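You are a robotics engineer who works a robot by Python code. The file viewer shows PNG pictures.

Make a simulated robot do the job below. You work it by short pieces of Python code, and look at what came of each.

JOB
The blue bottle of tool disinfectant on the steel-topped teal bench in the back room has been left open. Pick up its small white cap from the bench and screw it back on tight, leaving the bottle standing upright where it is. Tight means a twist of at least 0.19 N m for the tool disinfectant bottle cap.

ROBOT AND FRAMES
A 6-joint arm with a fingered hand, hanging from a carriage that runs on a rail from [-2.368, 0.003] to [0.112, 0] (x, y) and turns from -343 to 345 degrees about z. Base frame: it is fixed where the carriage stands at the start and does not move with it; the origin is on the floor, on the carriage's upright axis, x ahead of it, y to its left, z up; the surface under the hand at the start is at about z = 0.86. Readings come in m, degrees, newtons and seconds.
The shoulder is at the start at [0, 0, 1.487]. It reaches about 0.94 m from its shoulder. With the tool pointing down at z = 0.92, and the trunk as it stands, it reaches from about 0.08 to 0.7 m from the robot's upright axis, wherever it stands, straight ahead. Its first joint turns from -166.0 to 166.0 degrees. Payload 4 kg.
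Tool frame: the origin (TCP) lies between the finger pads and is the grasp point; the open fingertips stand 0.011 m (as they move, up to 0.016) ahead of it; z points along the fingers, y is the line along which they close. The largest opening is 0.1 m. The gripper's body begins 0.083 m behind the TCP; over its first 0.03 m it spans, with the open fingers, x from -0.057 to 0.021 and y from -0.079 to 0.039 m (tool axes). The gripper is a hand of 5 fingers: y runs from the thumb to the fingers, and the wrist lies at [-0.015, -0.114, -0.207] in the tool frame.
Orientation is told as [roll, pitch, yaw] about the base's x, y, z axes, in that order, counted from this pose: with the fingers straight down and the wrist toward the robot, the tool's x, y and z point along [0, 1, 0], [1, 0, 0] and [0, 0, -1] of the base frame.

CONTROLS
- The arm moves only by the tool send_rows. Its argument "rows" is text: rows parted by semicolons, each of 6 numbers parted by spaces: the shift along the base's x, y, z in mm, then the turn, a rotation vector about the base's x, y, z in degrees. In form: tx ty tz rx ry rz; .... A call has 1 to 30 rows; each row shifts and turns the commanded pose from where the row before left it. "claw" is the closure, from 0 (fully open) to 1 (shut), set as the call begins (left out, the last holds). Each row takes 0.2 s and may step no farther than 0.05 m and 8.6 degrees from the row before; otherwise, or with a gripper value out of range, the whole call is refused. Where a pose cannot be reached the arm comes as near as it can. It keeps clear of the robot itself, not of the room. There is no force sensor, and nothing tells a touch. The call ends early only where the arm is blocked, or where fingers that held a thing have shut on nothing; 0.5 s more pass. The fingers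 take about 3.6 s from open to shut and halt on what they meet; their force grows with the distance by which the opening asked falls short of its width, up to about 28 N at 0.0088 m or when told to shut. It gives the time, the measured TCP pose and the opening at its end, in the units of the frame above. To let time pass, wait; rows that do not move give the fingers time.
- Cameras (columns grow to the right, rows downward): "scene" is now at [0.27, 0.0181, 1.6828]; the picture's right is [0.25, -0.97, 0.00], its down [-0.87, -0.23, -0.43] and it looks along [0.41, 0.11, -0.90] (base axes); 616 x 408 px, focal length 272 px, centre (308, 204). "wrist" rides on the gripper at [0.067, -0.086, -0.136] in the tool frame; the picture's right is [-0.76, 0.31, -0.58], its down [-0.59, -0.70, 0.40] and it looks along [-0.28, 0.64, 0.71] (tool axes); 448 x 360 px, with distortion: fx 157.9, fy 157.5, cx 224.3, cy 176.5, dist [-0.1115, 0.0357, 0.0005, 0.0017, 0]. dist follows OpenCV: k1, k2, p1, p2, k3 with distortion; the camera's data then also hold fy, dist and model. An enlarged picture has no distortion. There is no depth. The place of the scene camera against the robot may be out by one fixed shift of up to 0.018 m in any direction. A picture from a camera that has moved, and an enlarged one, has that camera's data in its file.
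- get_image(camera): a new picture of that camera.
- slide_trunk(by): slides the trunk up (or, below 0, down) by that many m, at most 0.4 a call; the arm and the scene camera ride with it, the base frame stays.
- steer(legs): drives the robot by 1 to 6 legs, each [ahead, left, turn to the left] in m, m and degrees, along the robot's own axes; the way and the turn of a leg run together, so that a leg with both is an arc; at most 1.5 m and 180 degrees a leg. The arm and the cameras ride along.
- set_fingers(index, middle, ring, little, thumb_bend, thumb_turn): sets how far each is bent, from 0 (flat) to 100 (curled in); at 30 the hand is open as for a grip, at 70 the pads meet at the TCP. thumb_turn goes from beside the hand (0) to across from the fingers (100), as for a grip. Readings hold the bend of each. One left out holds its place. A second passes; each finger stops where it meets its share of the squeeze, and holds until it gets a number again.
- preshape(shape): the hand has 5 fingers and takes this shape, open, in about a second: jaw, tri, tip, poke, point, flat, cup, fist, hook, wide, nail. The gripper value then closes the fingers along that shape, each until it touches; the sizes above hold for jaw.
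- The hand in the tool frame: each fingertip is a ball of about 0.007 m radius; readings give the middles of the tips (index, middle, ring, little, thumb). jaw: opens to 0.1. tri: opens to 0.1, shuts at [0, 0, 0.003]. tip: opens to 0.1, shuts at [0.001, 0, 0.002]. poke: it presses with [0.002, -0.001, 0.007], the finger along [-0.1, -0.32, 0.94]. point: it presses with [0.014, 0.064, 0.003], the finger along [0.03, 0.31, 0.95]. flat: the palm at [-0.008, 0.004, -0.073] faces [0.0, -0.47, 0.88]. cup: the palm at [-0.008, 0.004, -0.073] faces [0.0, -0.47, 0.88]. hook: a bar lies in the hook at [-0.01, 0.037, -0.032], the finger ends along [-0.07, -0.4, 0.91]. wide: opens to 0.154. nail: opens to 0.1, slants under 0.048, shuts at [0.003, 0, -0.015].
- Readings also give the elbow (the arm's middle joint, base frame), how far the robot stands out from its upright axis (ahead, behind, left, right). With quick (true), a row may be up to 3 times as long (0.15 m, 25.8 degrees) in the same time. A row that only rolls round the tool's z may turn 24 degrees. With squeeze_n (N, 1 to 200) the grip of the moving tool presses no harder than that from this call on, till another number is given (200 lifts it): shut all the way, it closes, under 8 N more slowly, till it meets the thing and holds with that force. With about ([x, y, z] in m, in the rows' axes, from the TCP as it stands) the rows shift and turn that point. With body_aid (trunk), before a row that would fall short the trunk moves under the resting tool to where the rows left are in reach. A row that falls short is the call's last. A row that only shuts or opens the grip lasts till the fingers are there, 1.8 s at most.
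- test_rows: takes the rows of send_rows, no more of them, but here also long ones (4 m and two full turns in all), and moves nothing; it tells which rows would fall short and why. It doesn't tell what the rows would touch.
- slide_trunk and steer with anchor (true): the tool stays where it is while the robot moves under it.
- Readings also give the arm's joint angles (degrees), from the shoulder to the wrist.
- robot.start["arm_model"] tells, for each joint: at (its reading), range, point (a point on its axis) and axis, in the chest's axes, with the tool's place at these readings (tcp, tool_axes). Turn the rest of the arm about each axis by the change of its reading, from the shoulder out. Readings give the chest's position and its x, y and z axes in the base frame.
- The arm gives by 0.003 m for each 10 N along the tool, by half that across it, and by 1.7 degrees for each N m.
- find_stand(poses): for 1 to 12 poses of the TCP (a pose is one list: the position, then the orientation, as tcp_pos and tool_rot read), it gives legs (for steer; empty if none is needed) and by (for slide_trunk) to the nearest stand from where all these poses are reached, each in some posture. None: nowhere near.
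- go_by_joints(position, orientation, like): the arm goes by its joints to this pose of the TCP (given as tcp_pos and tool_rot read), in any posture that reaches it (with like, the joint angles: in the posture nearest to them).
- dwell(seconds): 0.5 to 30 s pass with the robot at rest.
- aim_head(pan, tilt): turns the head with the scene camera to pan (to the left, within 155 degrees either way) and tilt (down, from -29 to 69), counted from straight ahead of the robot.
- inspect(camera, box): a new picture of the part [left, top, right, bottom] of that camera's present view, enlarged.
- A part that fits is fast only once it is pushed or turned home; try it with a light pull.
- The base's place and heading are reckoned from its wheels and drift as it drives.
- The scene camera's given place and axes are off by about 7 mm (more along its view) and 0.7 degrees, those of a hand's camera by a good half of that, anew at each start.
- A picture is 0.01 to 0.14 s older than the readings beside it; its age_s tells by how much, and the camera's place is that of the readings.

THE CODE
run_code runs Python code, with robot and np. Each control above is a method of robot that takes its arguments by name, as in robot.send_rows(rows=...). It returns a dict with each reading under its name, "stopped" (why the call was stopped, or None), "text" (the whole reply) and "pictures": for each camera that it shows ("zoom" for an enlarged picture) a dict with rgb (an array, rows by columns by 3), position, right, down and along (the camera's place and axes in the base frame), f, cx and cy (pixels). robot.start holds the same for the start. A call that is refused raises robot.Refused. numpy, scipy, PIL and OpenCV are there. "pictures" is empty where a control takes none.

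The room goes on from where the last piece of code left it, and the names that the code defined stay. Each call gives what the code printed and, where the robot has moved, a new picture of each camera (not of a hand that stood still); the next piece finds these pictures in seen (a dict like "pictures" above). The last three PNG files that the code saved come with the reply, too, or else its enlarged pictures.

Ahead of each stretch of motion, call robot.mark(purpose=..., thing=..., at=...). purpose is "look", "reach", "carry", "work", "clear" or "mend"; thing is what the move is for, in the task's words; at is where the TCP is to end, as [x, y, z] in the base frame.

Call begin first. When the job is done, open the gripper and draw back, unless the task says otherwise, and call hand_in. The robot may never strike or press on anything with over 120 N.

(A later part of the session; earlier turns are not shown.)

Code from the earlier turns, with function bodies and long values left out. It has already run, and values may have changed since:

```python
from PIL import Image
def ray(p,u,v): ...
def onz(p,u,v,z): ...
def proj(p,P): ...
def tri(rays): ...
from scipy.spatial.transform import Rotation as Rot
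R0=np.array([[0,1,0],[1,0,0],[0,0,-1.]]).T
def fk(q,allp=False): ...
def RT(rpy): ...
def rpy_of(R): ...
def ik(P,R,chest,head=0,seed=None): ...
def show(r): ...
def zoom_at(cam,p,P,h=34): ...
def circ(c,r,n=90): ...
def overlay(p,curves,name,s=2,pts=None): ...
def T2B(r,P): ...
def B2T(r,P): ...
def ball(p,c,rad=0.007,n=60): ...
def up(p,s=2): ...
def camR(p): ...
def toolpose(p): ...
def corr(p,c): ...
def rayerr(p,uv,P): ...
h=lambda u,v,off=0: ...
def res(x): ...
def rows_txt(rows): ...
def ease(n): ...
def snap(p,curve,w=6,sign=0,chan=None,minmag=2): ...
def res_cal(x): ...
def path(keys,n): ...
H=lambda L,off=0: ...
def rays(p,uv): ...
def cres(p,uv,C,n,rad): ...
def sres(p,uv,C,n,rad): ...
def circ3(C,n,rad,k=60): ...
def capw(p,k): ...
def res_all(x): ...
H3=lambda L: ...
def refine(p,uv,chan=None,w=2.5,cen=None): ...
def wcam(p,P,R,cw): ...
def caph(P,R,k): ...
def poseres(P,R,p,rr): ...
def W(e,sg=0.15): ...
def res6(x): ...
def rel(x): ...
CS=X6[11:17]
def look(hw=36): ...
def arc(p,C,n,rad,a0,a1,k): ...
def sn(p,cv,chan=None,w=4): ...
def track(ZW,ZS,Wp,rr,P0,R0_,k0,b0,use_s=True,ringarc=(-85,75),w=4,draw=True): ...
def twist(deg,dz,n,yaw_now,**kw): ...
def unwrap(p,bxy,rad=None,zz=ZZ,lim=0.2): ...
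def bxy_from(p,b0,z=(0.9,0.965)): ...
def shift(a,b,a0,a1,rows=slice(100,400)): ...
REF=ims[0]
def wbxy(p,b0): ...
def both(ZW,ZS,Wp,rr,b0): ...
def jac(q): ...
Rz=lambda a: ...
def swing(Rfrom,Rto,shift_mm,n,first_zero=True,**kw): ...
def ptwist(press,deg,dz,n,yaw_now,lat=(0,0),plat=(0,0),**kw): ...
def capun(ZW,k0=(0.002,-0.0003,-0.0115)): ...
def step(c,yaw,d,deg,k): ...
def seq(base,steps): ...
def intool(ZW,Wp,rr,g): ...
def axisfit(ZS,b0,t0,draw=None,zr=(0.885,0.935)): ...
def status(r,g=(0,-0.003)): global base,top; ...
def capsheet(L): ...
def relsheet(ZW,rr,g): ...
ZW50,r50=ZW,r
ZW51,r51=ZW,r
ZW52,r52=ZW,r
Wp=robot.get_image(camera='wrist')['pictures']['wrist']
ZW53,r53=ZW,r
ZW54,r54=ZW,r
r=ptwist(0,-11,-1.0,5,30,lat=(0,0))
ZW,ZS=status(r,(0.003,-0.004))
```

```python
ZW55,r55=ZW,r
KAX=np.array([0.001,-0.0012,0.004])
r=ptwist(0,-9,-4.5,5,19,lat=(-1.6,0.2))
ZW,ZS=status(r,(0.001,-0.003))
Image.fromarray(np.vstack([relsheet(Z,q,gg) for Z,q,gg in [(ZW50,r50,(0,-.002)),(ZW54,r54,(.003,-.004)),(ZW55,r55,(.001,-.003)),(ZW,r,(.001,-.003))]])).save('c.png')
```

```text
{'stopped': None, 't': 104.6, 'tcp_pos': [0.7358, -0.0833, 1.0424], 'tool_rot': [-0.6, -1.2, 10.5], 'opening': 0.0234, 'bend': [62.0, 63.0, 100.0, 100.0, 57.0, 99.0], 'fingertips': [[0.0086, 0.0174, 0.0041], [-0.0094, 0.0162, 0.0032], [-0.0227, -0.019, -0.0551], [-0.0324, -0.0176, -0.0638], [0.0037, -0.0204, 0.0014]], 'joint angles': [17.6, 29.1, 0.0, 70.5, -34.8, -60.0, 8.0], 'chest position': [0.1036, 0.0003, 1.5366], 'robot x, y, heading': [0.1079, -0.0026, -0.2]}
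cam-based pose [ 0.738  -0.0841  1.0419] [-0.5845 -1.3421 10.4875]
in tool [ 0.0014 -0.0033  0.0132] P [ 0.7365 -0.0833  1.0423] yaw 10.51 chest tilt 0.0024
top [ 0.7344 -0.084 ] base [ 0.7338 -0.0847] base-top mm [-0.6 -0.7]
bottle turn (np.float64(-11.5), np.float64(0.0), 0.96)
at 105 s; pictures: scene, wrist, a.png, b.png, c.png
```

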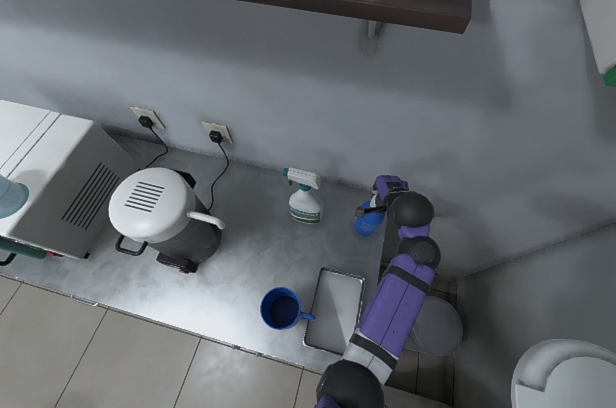

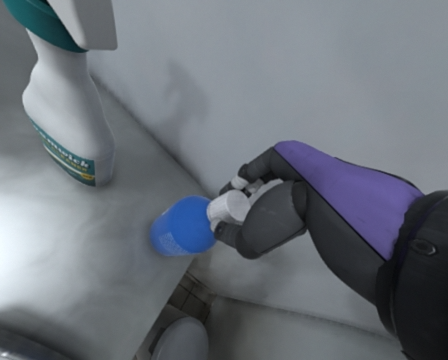

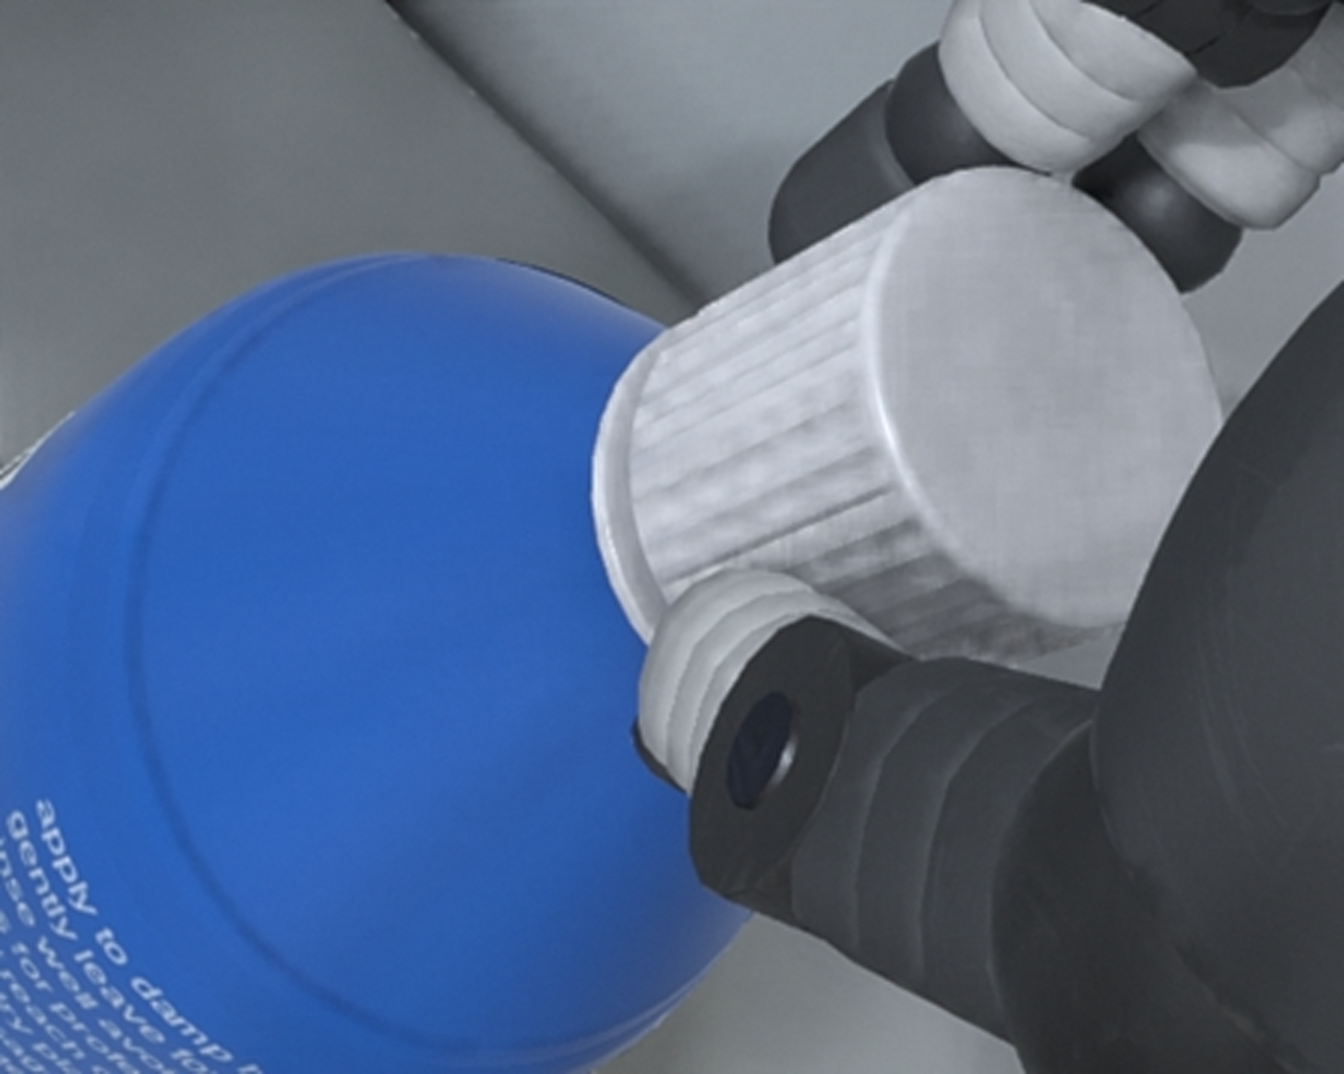

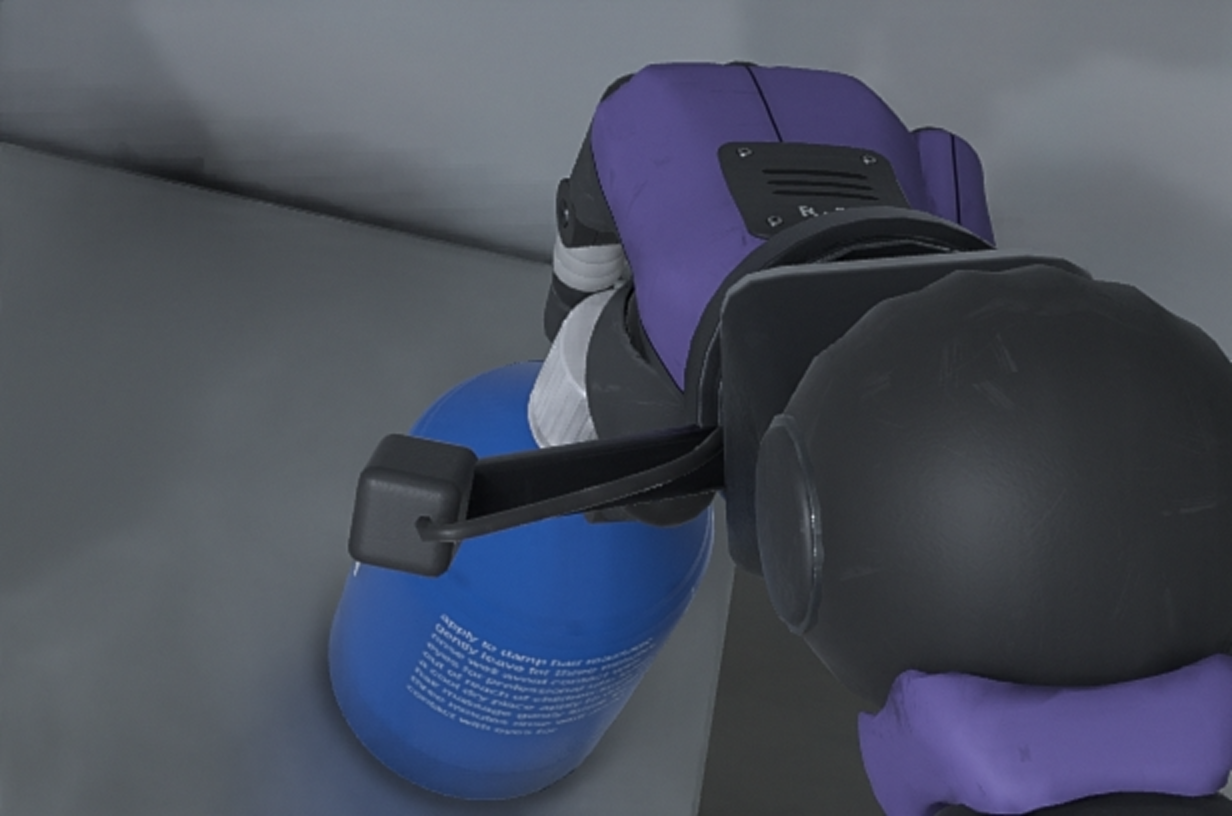

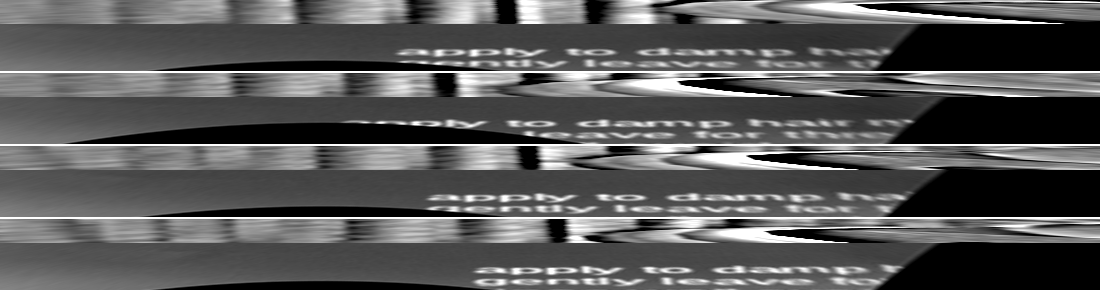

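```python
ZW56,r56=ZW,r
r=ptwist(0,-10,-1.5,5,10,lat=(-1.8,0.5))
ZW,ZS=status(r,(0.001,-0.003))
Image.fromarray(np.vstack([relsheet(Z,q,gg) for Z,q,gg in [(ZW50,r50,(0,-.002)),(ZW55,r55,(.001,-.003)),(ZW56,r56,(.001,-.003)),(ZW,r,(.001,-.003))]])).save('c.png')
```

```text
{'stopped': None, 't': 105.9, 'tcp_pos': [0.7355, -0.0839, 1.0413], 'tool_rot': [-0.2, -1.7, 0.3], 'opening': 0.0234, 'bend': [62.0, 62.0, 100.0, 100.0, 57.0, 100.0], 'fingertips': [[0.0088, 0.0181, 0.0039], [-0.0088, 0.0175, 0.0028], [-0.0227, -0.019, -0.0551], [-0.0324, -0.0176, -0.0638], [0.0012, -0.0204, 0.0015]], 'joint angles': [13.6, 25.6, 0.0, 75.7, -18.5, -62.3, 5.4], 'chest position': [0.1037, 0.0001, 1.5366], 'robot x, y, heading': [0.1078, -0.0026, -0.2]}
cam-based pose [ 0.7356 -0.0835  1.0413] [-0.1478 -1.7397  0.2974]
in tool [ 0.0001 -0.003   0.0125] P [ 0.735  -0.0834  1.0416] yaw 0.31 chest tilt 0.0025
top [ 0.7255 -0.0909] base [ 0.7343 -0.0853] base-top mm [8.8 5.5]
bottle turn (np.float64(-45.5), np.float64(-4.0), 0.37)
at 106 s; pictures: scene, wrist, a.png, b.png, c.png
```

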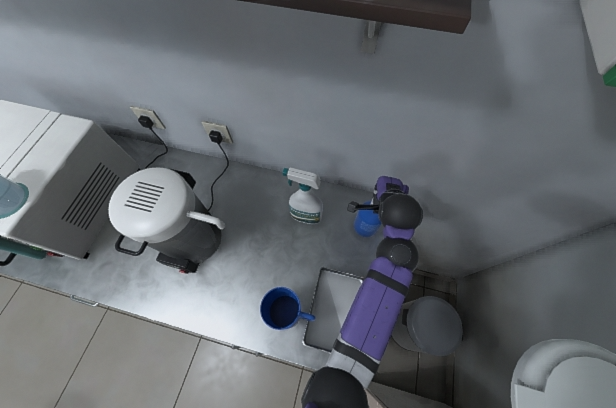

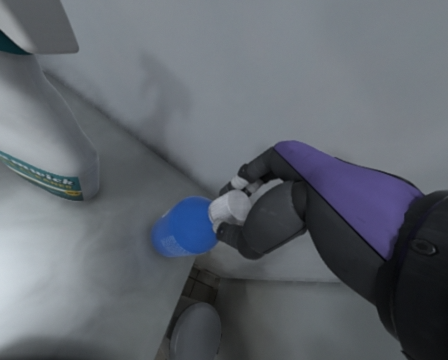

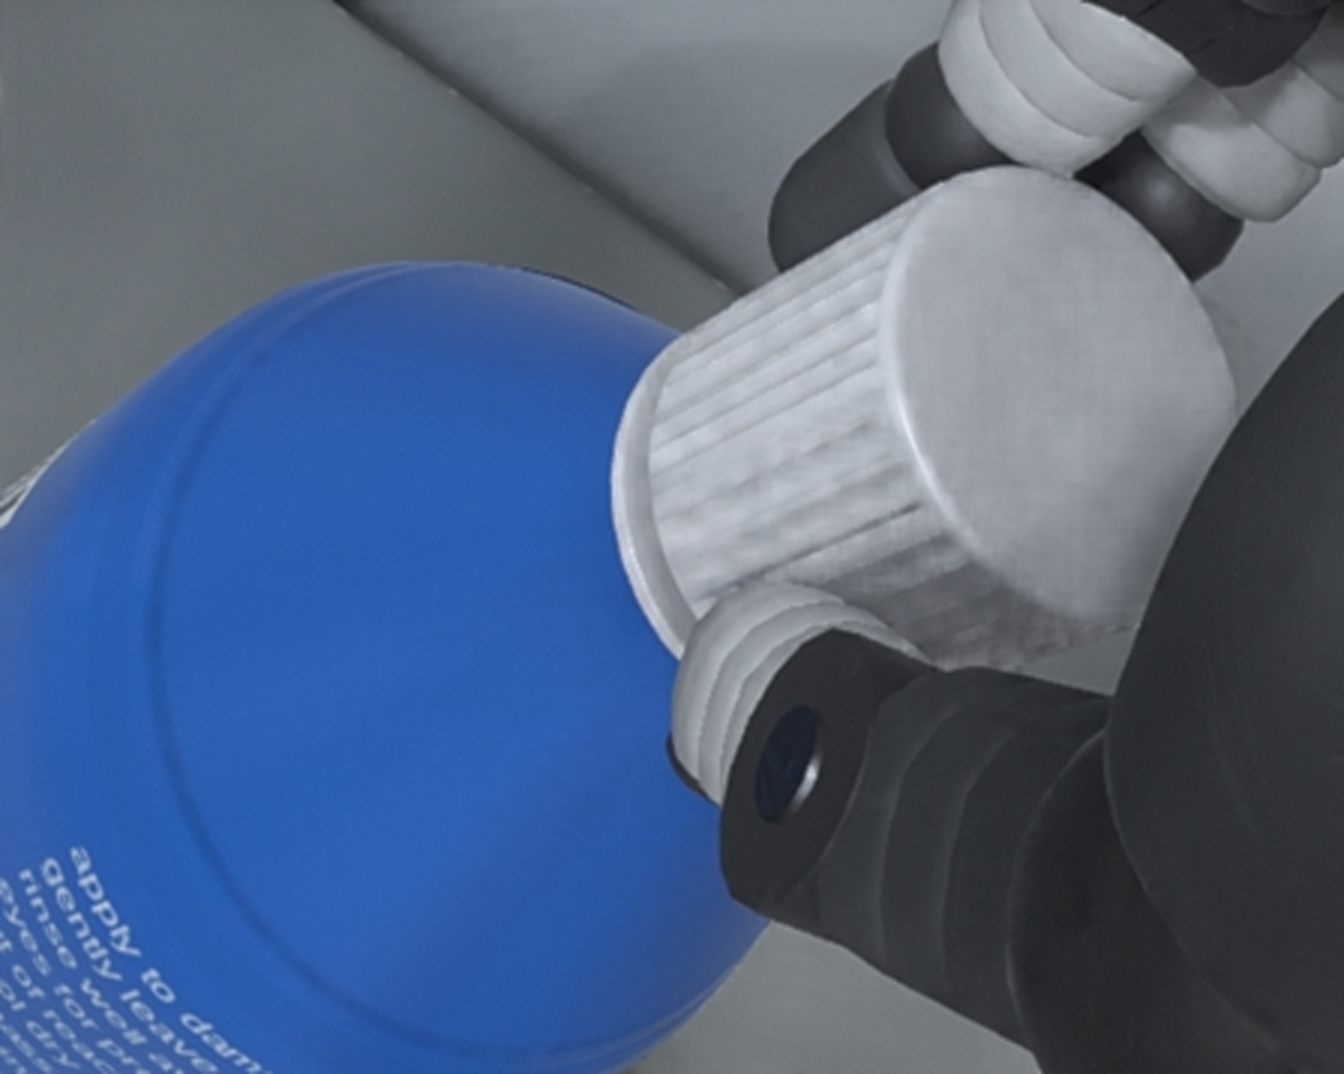

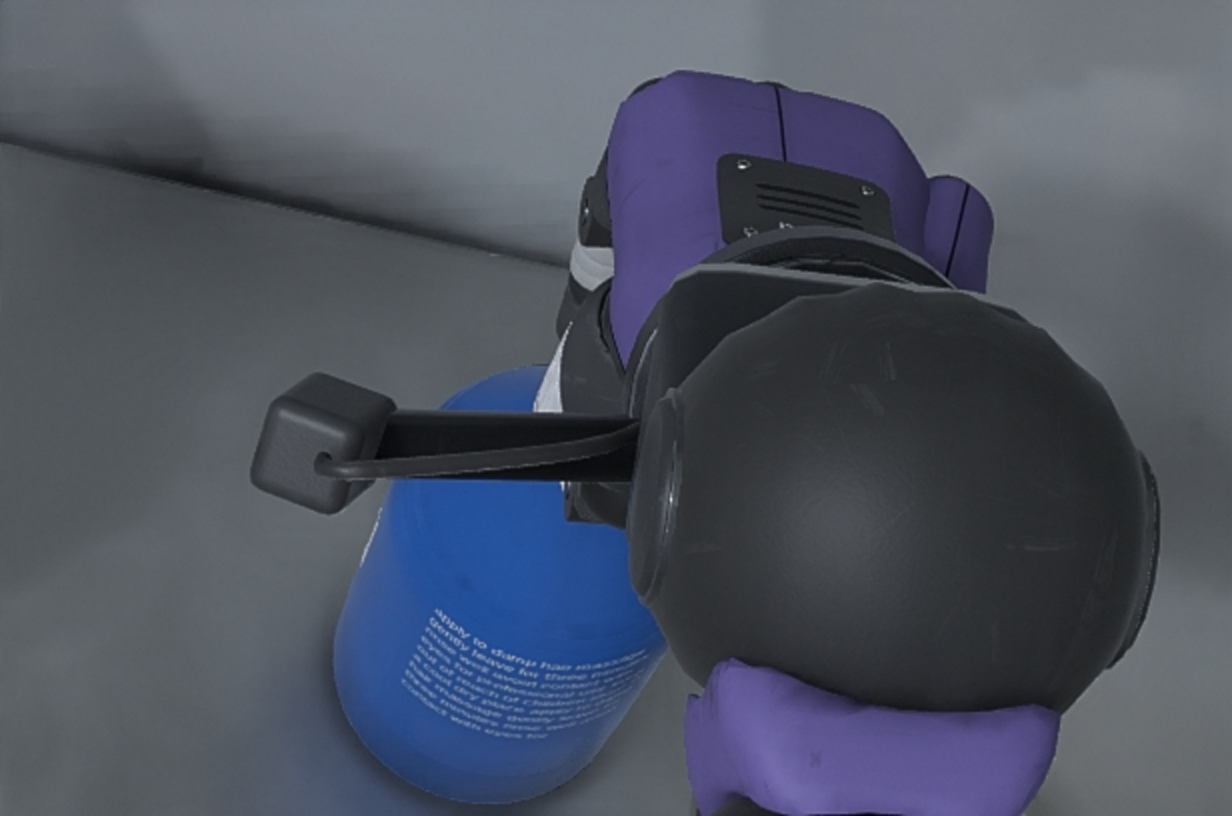

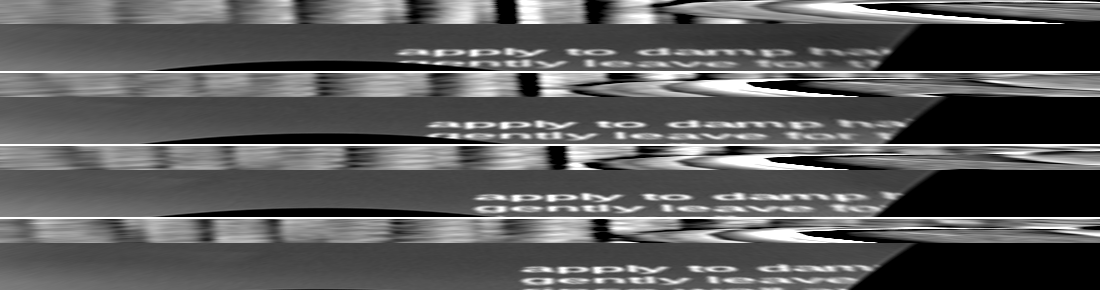

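```python
ZW57,r57=ZW,r
# commanded pose, accumulated
p=np.array([0.7392,-0.0819,1.0523])+np.array([-1.8-2.4-5.4,0.2+0.3+0.6,-22.05])/1000
for y0,d,k,sh in [(39,-9,[.0032,-.0026,.004],[-.9,.1,-3]),(30,-11,[.003,-.0021,.004],[0,0,-1]),(19,-9,[.001,-.0012,.004],[-1.6,.2,-4.5]),(10,-10,[.001,-.0012,.004],[-1.8,.5,-1.5])]:
    p=p+Rz(y0).as_matrix()@R0@np.array(k)-Rz(y0+d).as_matrix()@R0@np.array(k)+np.array(sh)/1000
defl=(np.array([0.7352,-0.0835,1.0414])-p)*1000;print(p,defl)
f=1-5.0/defl[2];rest=defl*(1-f)
robot.mark(purpose='clear',thing='small white cap',at=[0.66,-0.075,1.12])
r=robot.send_rows(rows=rows_txt([[*(defl*f*e),0,0,0] for e in ease(4)]),claw=1.0);show(r)
ZW,ZS=status(r,(0.0,-0.003))
Image.fromarray(np.vstack([relsheet(Z,q,gg) for Z,q,gg in [(ZW50,r50,(0,-.002)),(ZW56,r56,(.001,-.003)),(ZW57,r57,(.0,-.003)),(ZW,r,(.0,-.003))]])).save('c.png')
```

```text
[ 0.7245 -0.0817  1.0203] [10.6993 -1.8294 21.15  ]
{'stopped': None, 't': 107.2, 'tcp_pos': [0.7326, -0.0839, 1.0383], 'tool_rot': [-0.1, -0.2, 0.1], 'opening': 0.0224, 'bend': [61.0, 61.0, 100.0, 100.0, 59.0, 100.0], 'fingertips': [[0.0091, 0.0186, 0.0045], [-0.0113, 0.0186, 0.003], [-0.0228, -0.0201, -0.0549], [-0.0317, -0.0169, -0.0617], [0.0003, -0.0186, 0.002]], 'joint angles': [13.5, 26.5, 0.0, 74.5, -18.2, -63.4, 5.5], 'chest position': [0.102, 0.0003, 1.5357], 'robot x, y, heading': [0.1079, -0.0026, -0.2]}
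cam-based pose [ 0.7319 -0.0837  1.0382] [-0.049  -0.1187 -0.0151]
in tool [-0.0009 -0.0009  0.0098] P [ 0.7323 -0.0838  1.0388] yaw 0.03 chest tilt 0.0002
top [ 0.7309 -0.0859] base [ 0.7321 -0.0869] base-top mm [ 1.2 -1. ]
bottle turn (np.float64(-19.0), np.float64(-1.75), 0.97)
at 107 s; pictures: scene, wrist, a.png, b.png, c.png
```

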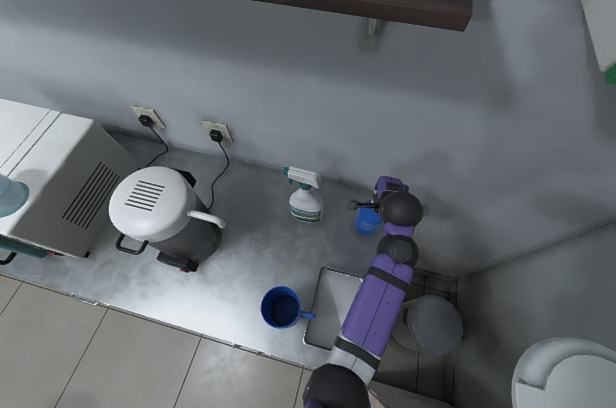

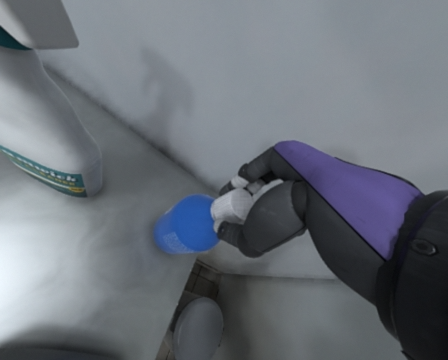

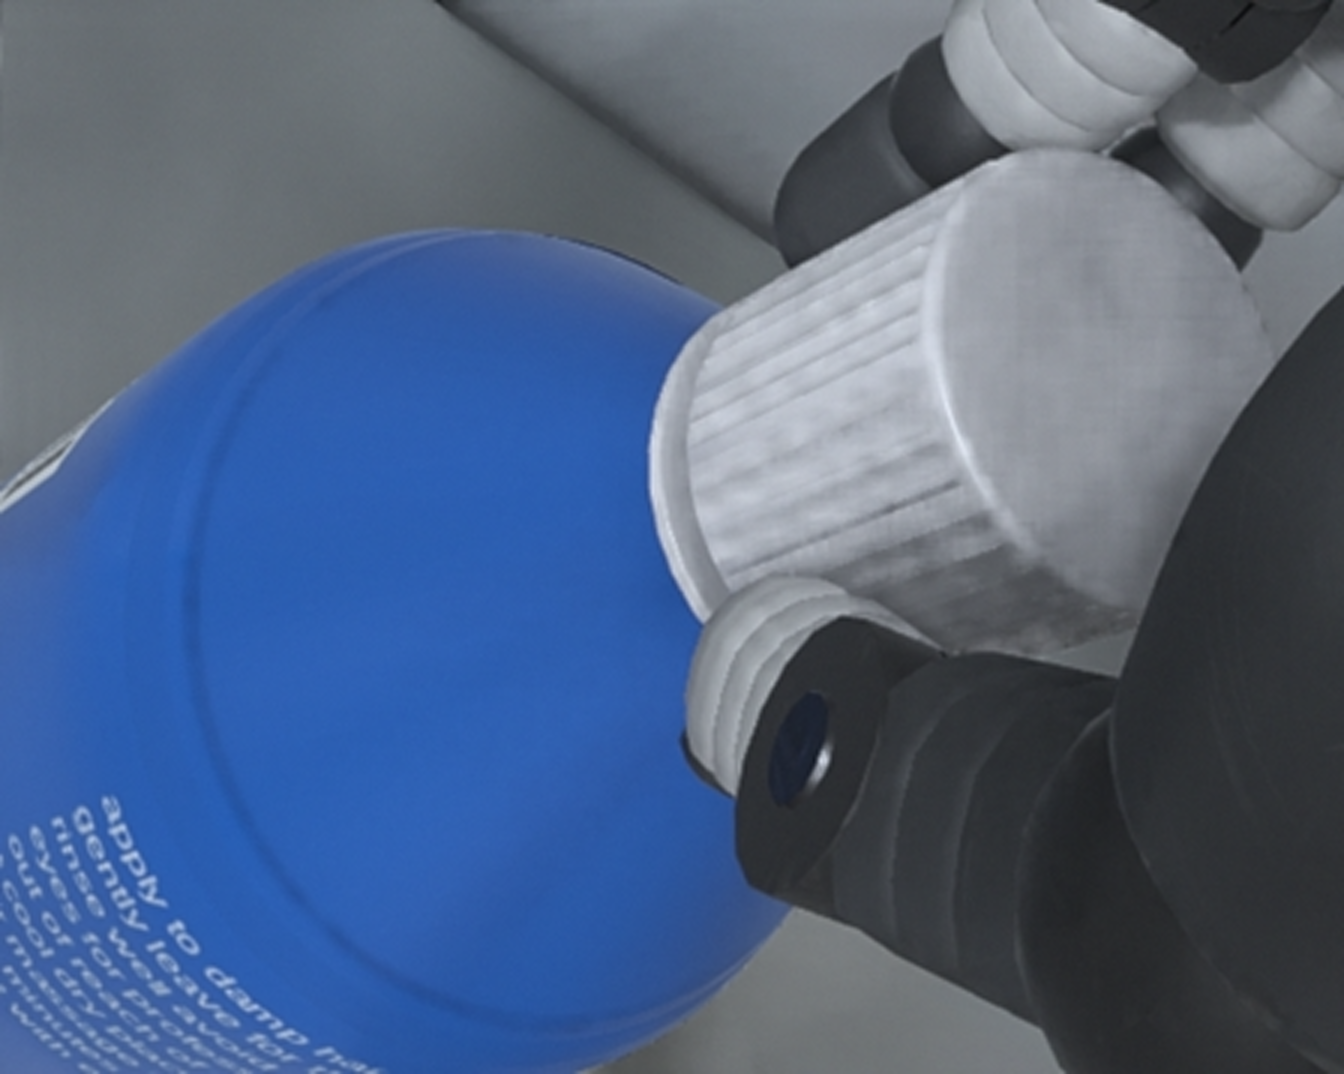

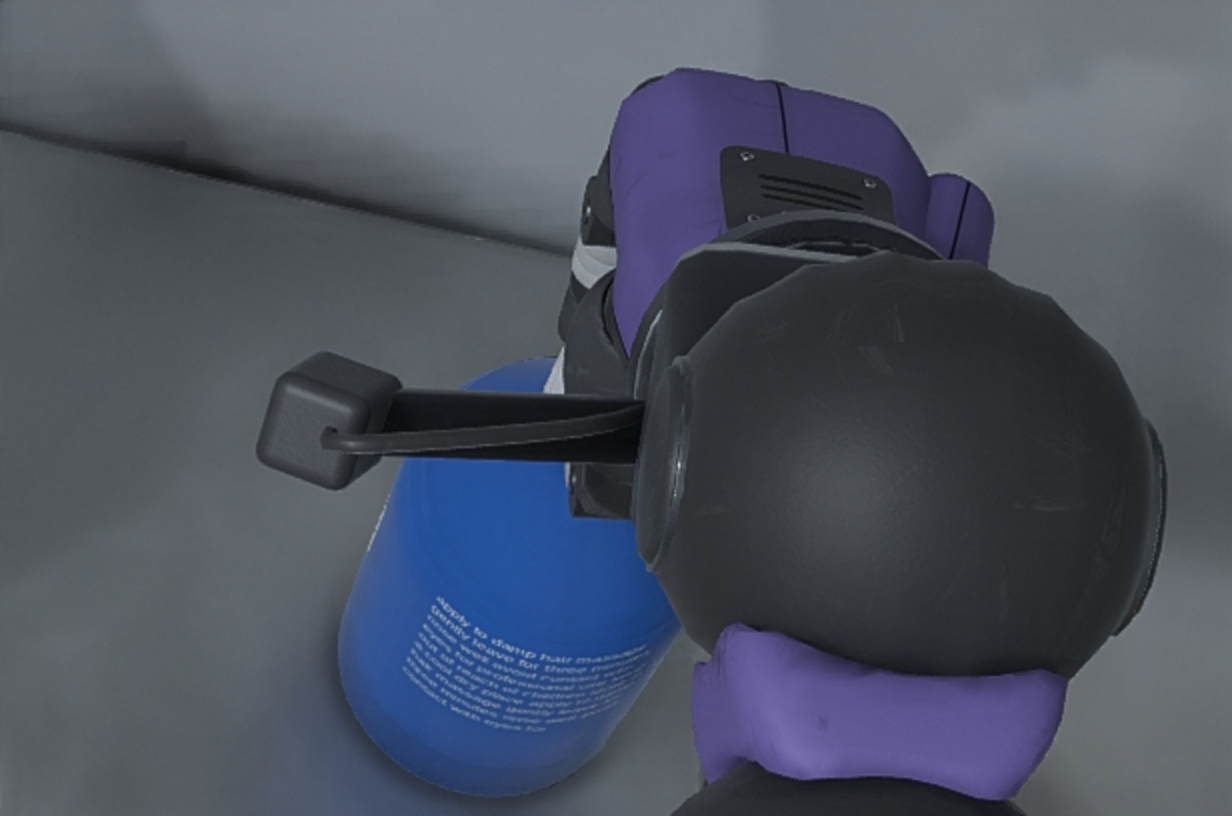

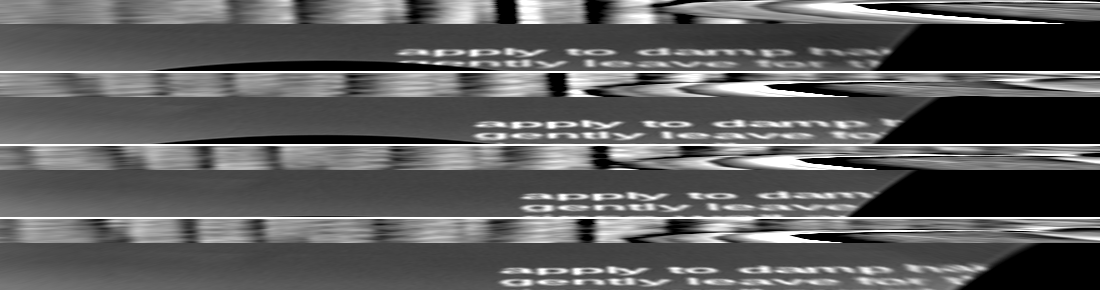

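```python
rows=[[0.2,0,0.6,0,0,0]]*4+[[0,0,0.5,0,0,0],[0,0,2,0,0,0],[0,0,6,0,0,0],[0,0,12,0,0,0],[0,0,17,0,0,0],[-2,-3,18,0,0,0],[-8,-12,13,0,0,0],[-15,-22,7,0,0,0],[-19,-27,3,0,0,0],[-19,-27,0,0,0,0],[-13,-19,0,0,0,0],[-5,-7,0,0,0,0]]
t=robot.test_rows(rows=rows_txt(rows));print(t['text']);print(np.sum(rows,0))
```

```text
every row is in reach
fingertips at the last pose, as now bent (base frame): [[0.671, -0.191, 1.114], [0.671, -0.211, 1.115], [0.632, -0.223, 1.172], [0.634, -0.232, 1.18], [0.633, -0.2, 1.116]]
[ -80.2 -117.    80.9    0.     0.     0. ]
at 107 s; pictures: scene, wrist
```

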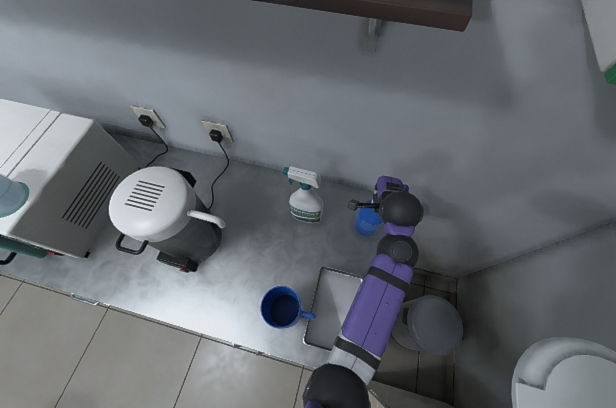

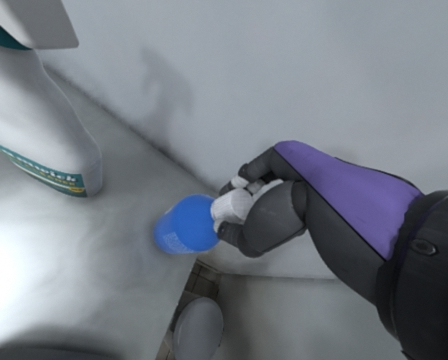

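```python
robot.mark(purpose='clear',thing='small white cap',at=[0.652,-0.2,1.118])
r=robot.send_rows(rows=rows_txt(rows[:5]),claw=0.0);show(r)
q=np.array(r['joint angles']);pf,Rf=fk(q);print(pf)
try:
    for row in rows[5:]:
        pf=pf+np.array(row[:3])/1000
        from scipy.optimize import least_squares as _ls
        def res(x):
            qq=np.insert(x,2,0);a,b=fk(qq);return np.r_[(a-pf)*3,Rot.from_matrix(b@Rf.T).as_rotvec()]
        s=_ls(res,np.delete(q,2));q=np.insert(s.x,2,0);print(np.round(q,1),round(s.cost,8))
except Exception as e: print(e)
```

```text
{'stopped': None, 't': 109.7, 'tcp_pos': [0.7342, -0.0837, 1.0404], 'tool_rot': [-0.1, 0.0, -0.1], 'opening': 0.1, 'bend': [30.0, 30.0, 93.0, 96.0, 28.0, 98.0], 'fingertips': [[0.0086, 0.056, -0.0002], [-0.0091, 0.0575, 0.0035], [-0.0229, -0.0157, -0.0398], [-0.0332, -0.0166, -0.0472], [0.0003, -0.0576, 0.0025]], 'joint angles': [13.4, 26.7, 0.0, 74.4, -18.1, -63.6, 5.6], 'chest position': [0.1019, 0.0003, 1.5358], 'robot x, y, heading': [0.1079, -0.0026, -0.2]}
[ 0.6314 -0.0835 -0.4958]
[ 13.4  26.7   0.   74.7 -18.4 -63.9   5.8] 0.0
[ 13.6  26.9   0.   75.5 -19.2 -64.8   6.6] 0.0
[ 13.8  27.3   0.   77.1 -21.  -66.6   8.4] 0.0
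[ 14.3  28.    0.   79.1 -24.3 -69.1  11.4] 0.0
[ 15.4  28.8   0.   81.1 -29.9 -71.5  16.2] 0.0
[ 18.   29.5   0.   82.8 -39.1 -72.9  23.3] 0.0
[ 22.2  30.1   0.   84.1 -51.  -73.1  31.8] 0.0
[ 26.9  30.5   0.   85.  -62.4 -72.2  39.2] 0.0
[ 31.3  30.8   0.   85.5 -70.6 -70.7  43.7] 0.0
[ 34.2  31.1   0.   85.6 -75.2 -69.6  45.8] 0.0
[ 35.3  31.2   0.   85.6 -76.8 -69.1  46.5] 0.0
at 110 s; pictures: scene, wrist
```

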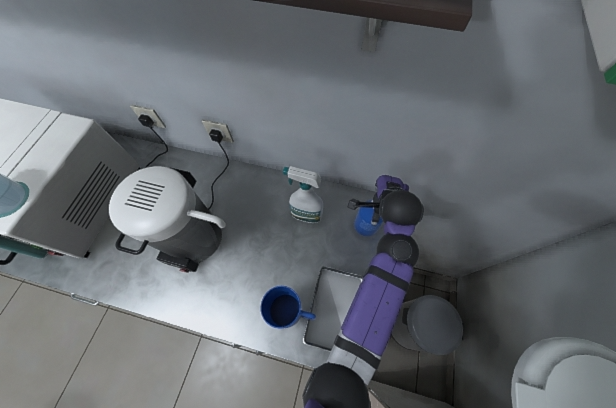

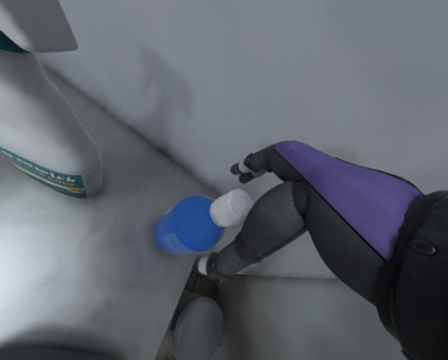

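```python
r=robot.send_rows(rows=rows_txt(rows[6:]));show(r)
Z1=robot.inspect(camera='scene',box=[326,170,429,238])['pictures']['zoom']
top,base=axisfit(Z1,np.array([0.7325,-0.0868]),np.array([0.733,-0.086]))
print('bottle turn',shift(REF,unwrap(corr(Z1,CS),(top+base)/2-[.0002,.0002]),155,195))
Image.fromarray(up(Z1,2)).save('a.png')
Z2=robot.inspect(camera='scene',box=[90,130,450,368])['pictures']['zoom'];Image.fromarray(up(Z2,2)).save('b.png')
```

```text
{'stopped': None, 't': 112.1, 'tcp_pos': [0.6532, -0.2018, 1.1138], 'tool_rot': [0.0, 0.0, -0.1], 'opening': 0.1, 'bend': [30.0, 30.0, 93.0, 96.0, 28.0, 98.0], 'fingertips': [[0.0086, 0.056, -0.0002], [-0.0091, 0.0575, 0.0035], [-0.0229, -0.0157, -0.0398], [-0.0332, -0.0166, -0.0472], [0.0003, -0.0576, 0.0025]], 'joint angles': [35.2, 30.9, 0.0, 85.3, -75.5, -69.0, 45.1], 'chest position': [0.1018, 0.0003, 1.5358], 'robot x, y, heading': [0.1079, -0.0026, -0.2]}
top [ 0.7323 -0.0861] base [ 0.7319 -0.0869] base-top mm [-0.4 -0.8]
bottle turn (np.float64(-19.5), np.float64(0.0), 0.96)
at 112 s; pictures: scene, wrist, a.png, b.png
```

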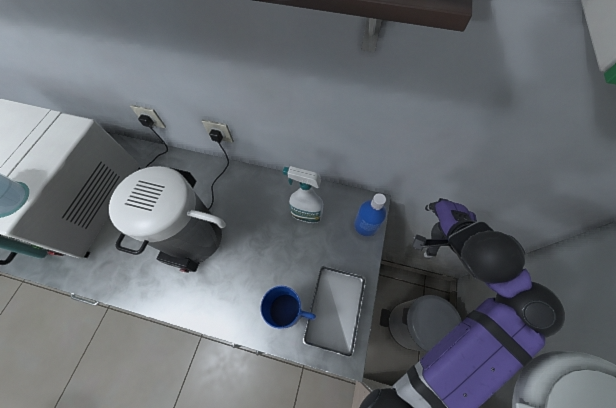

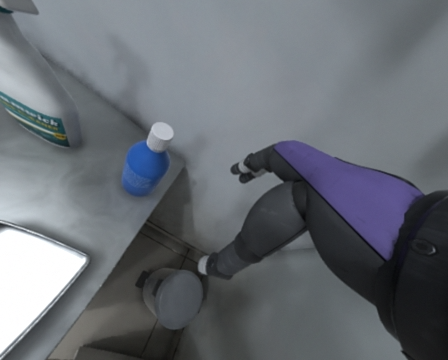

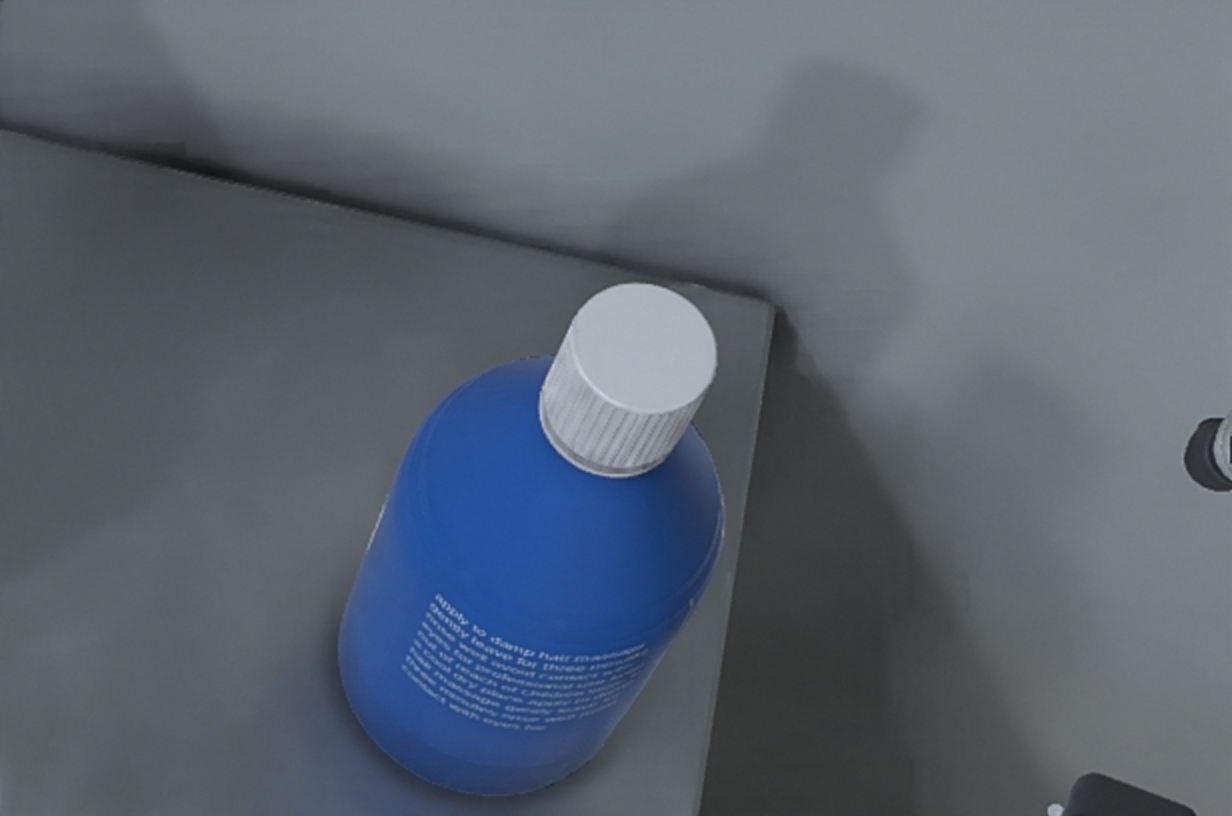

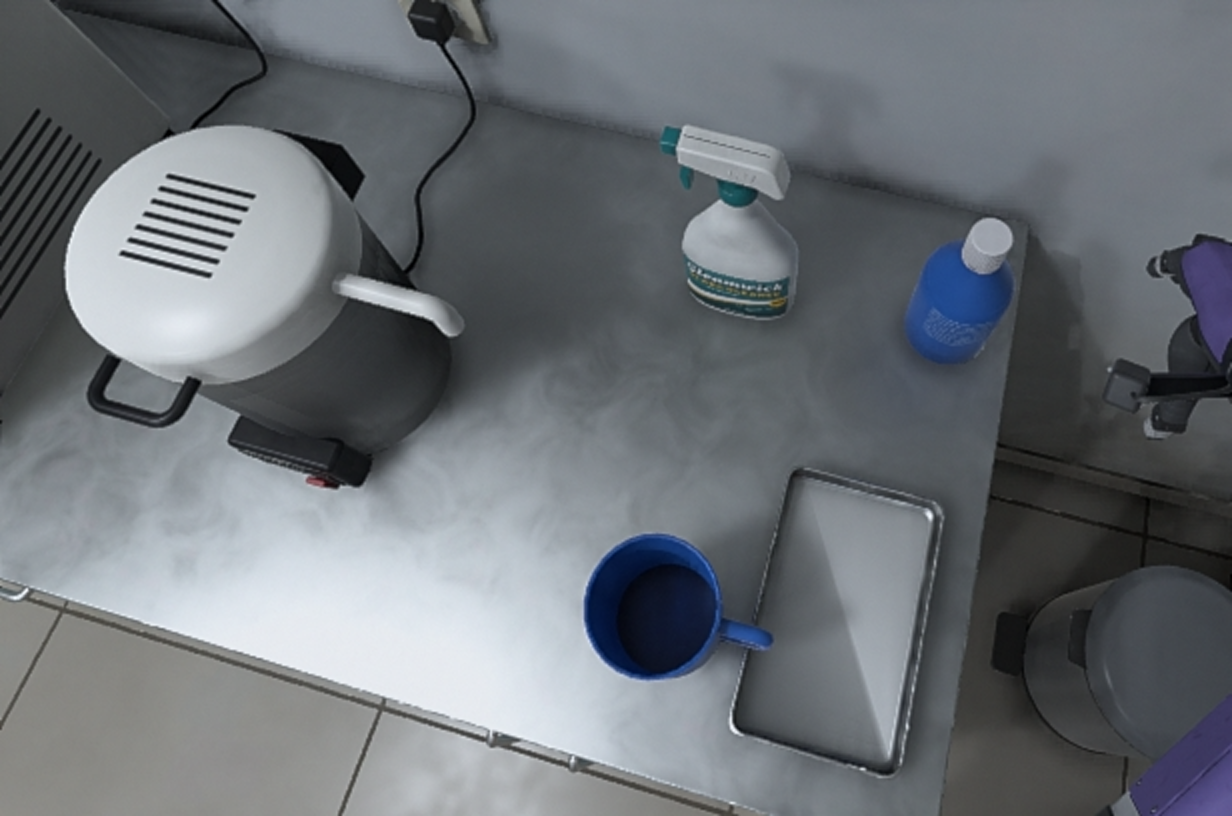

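Request:
hand_in()

```text
Handed in.
```

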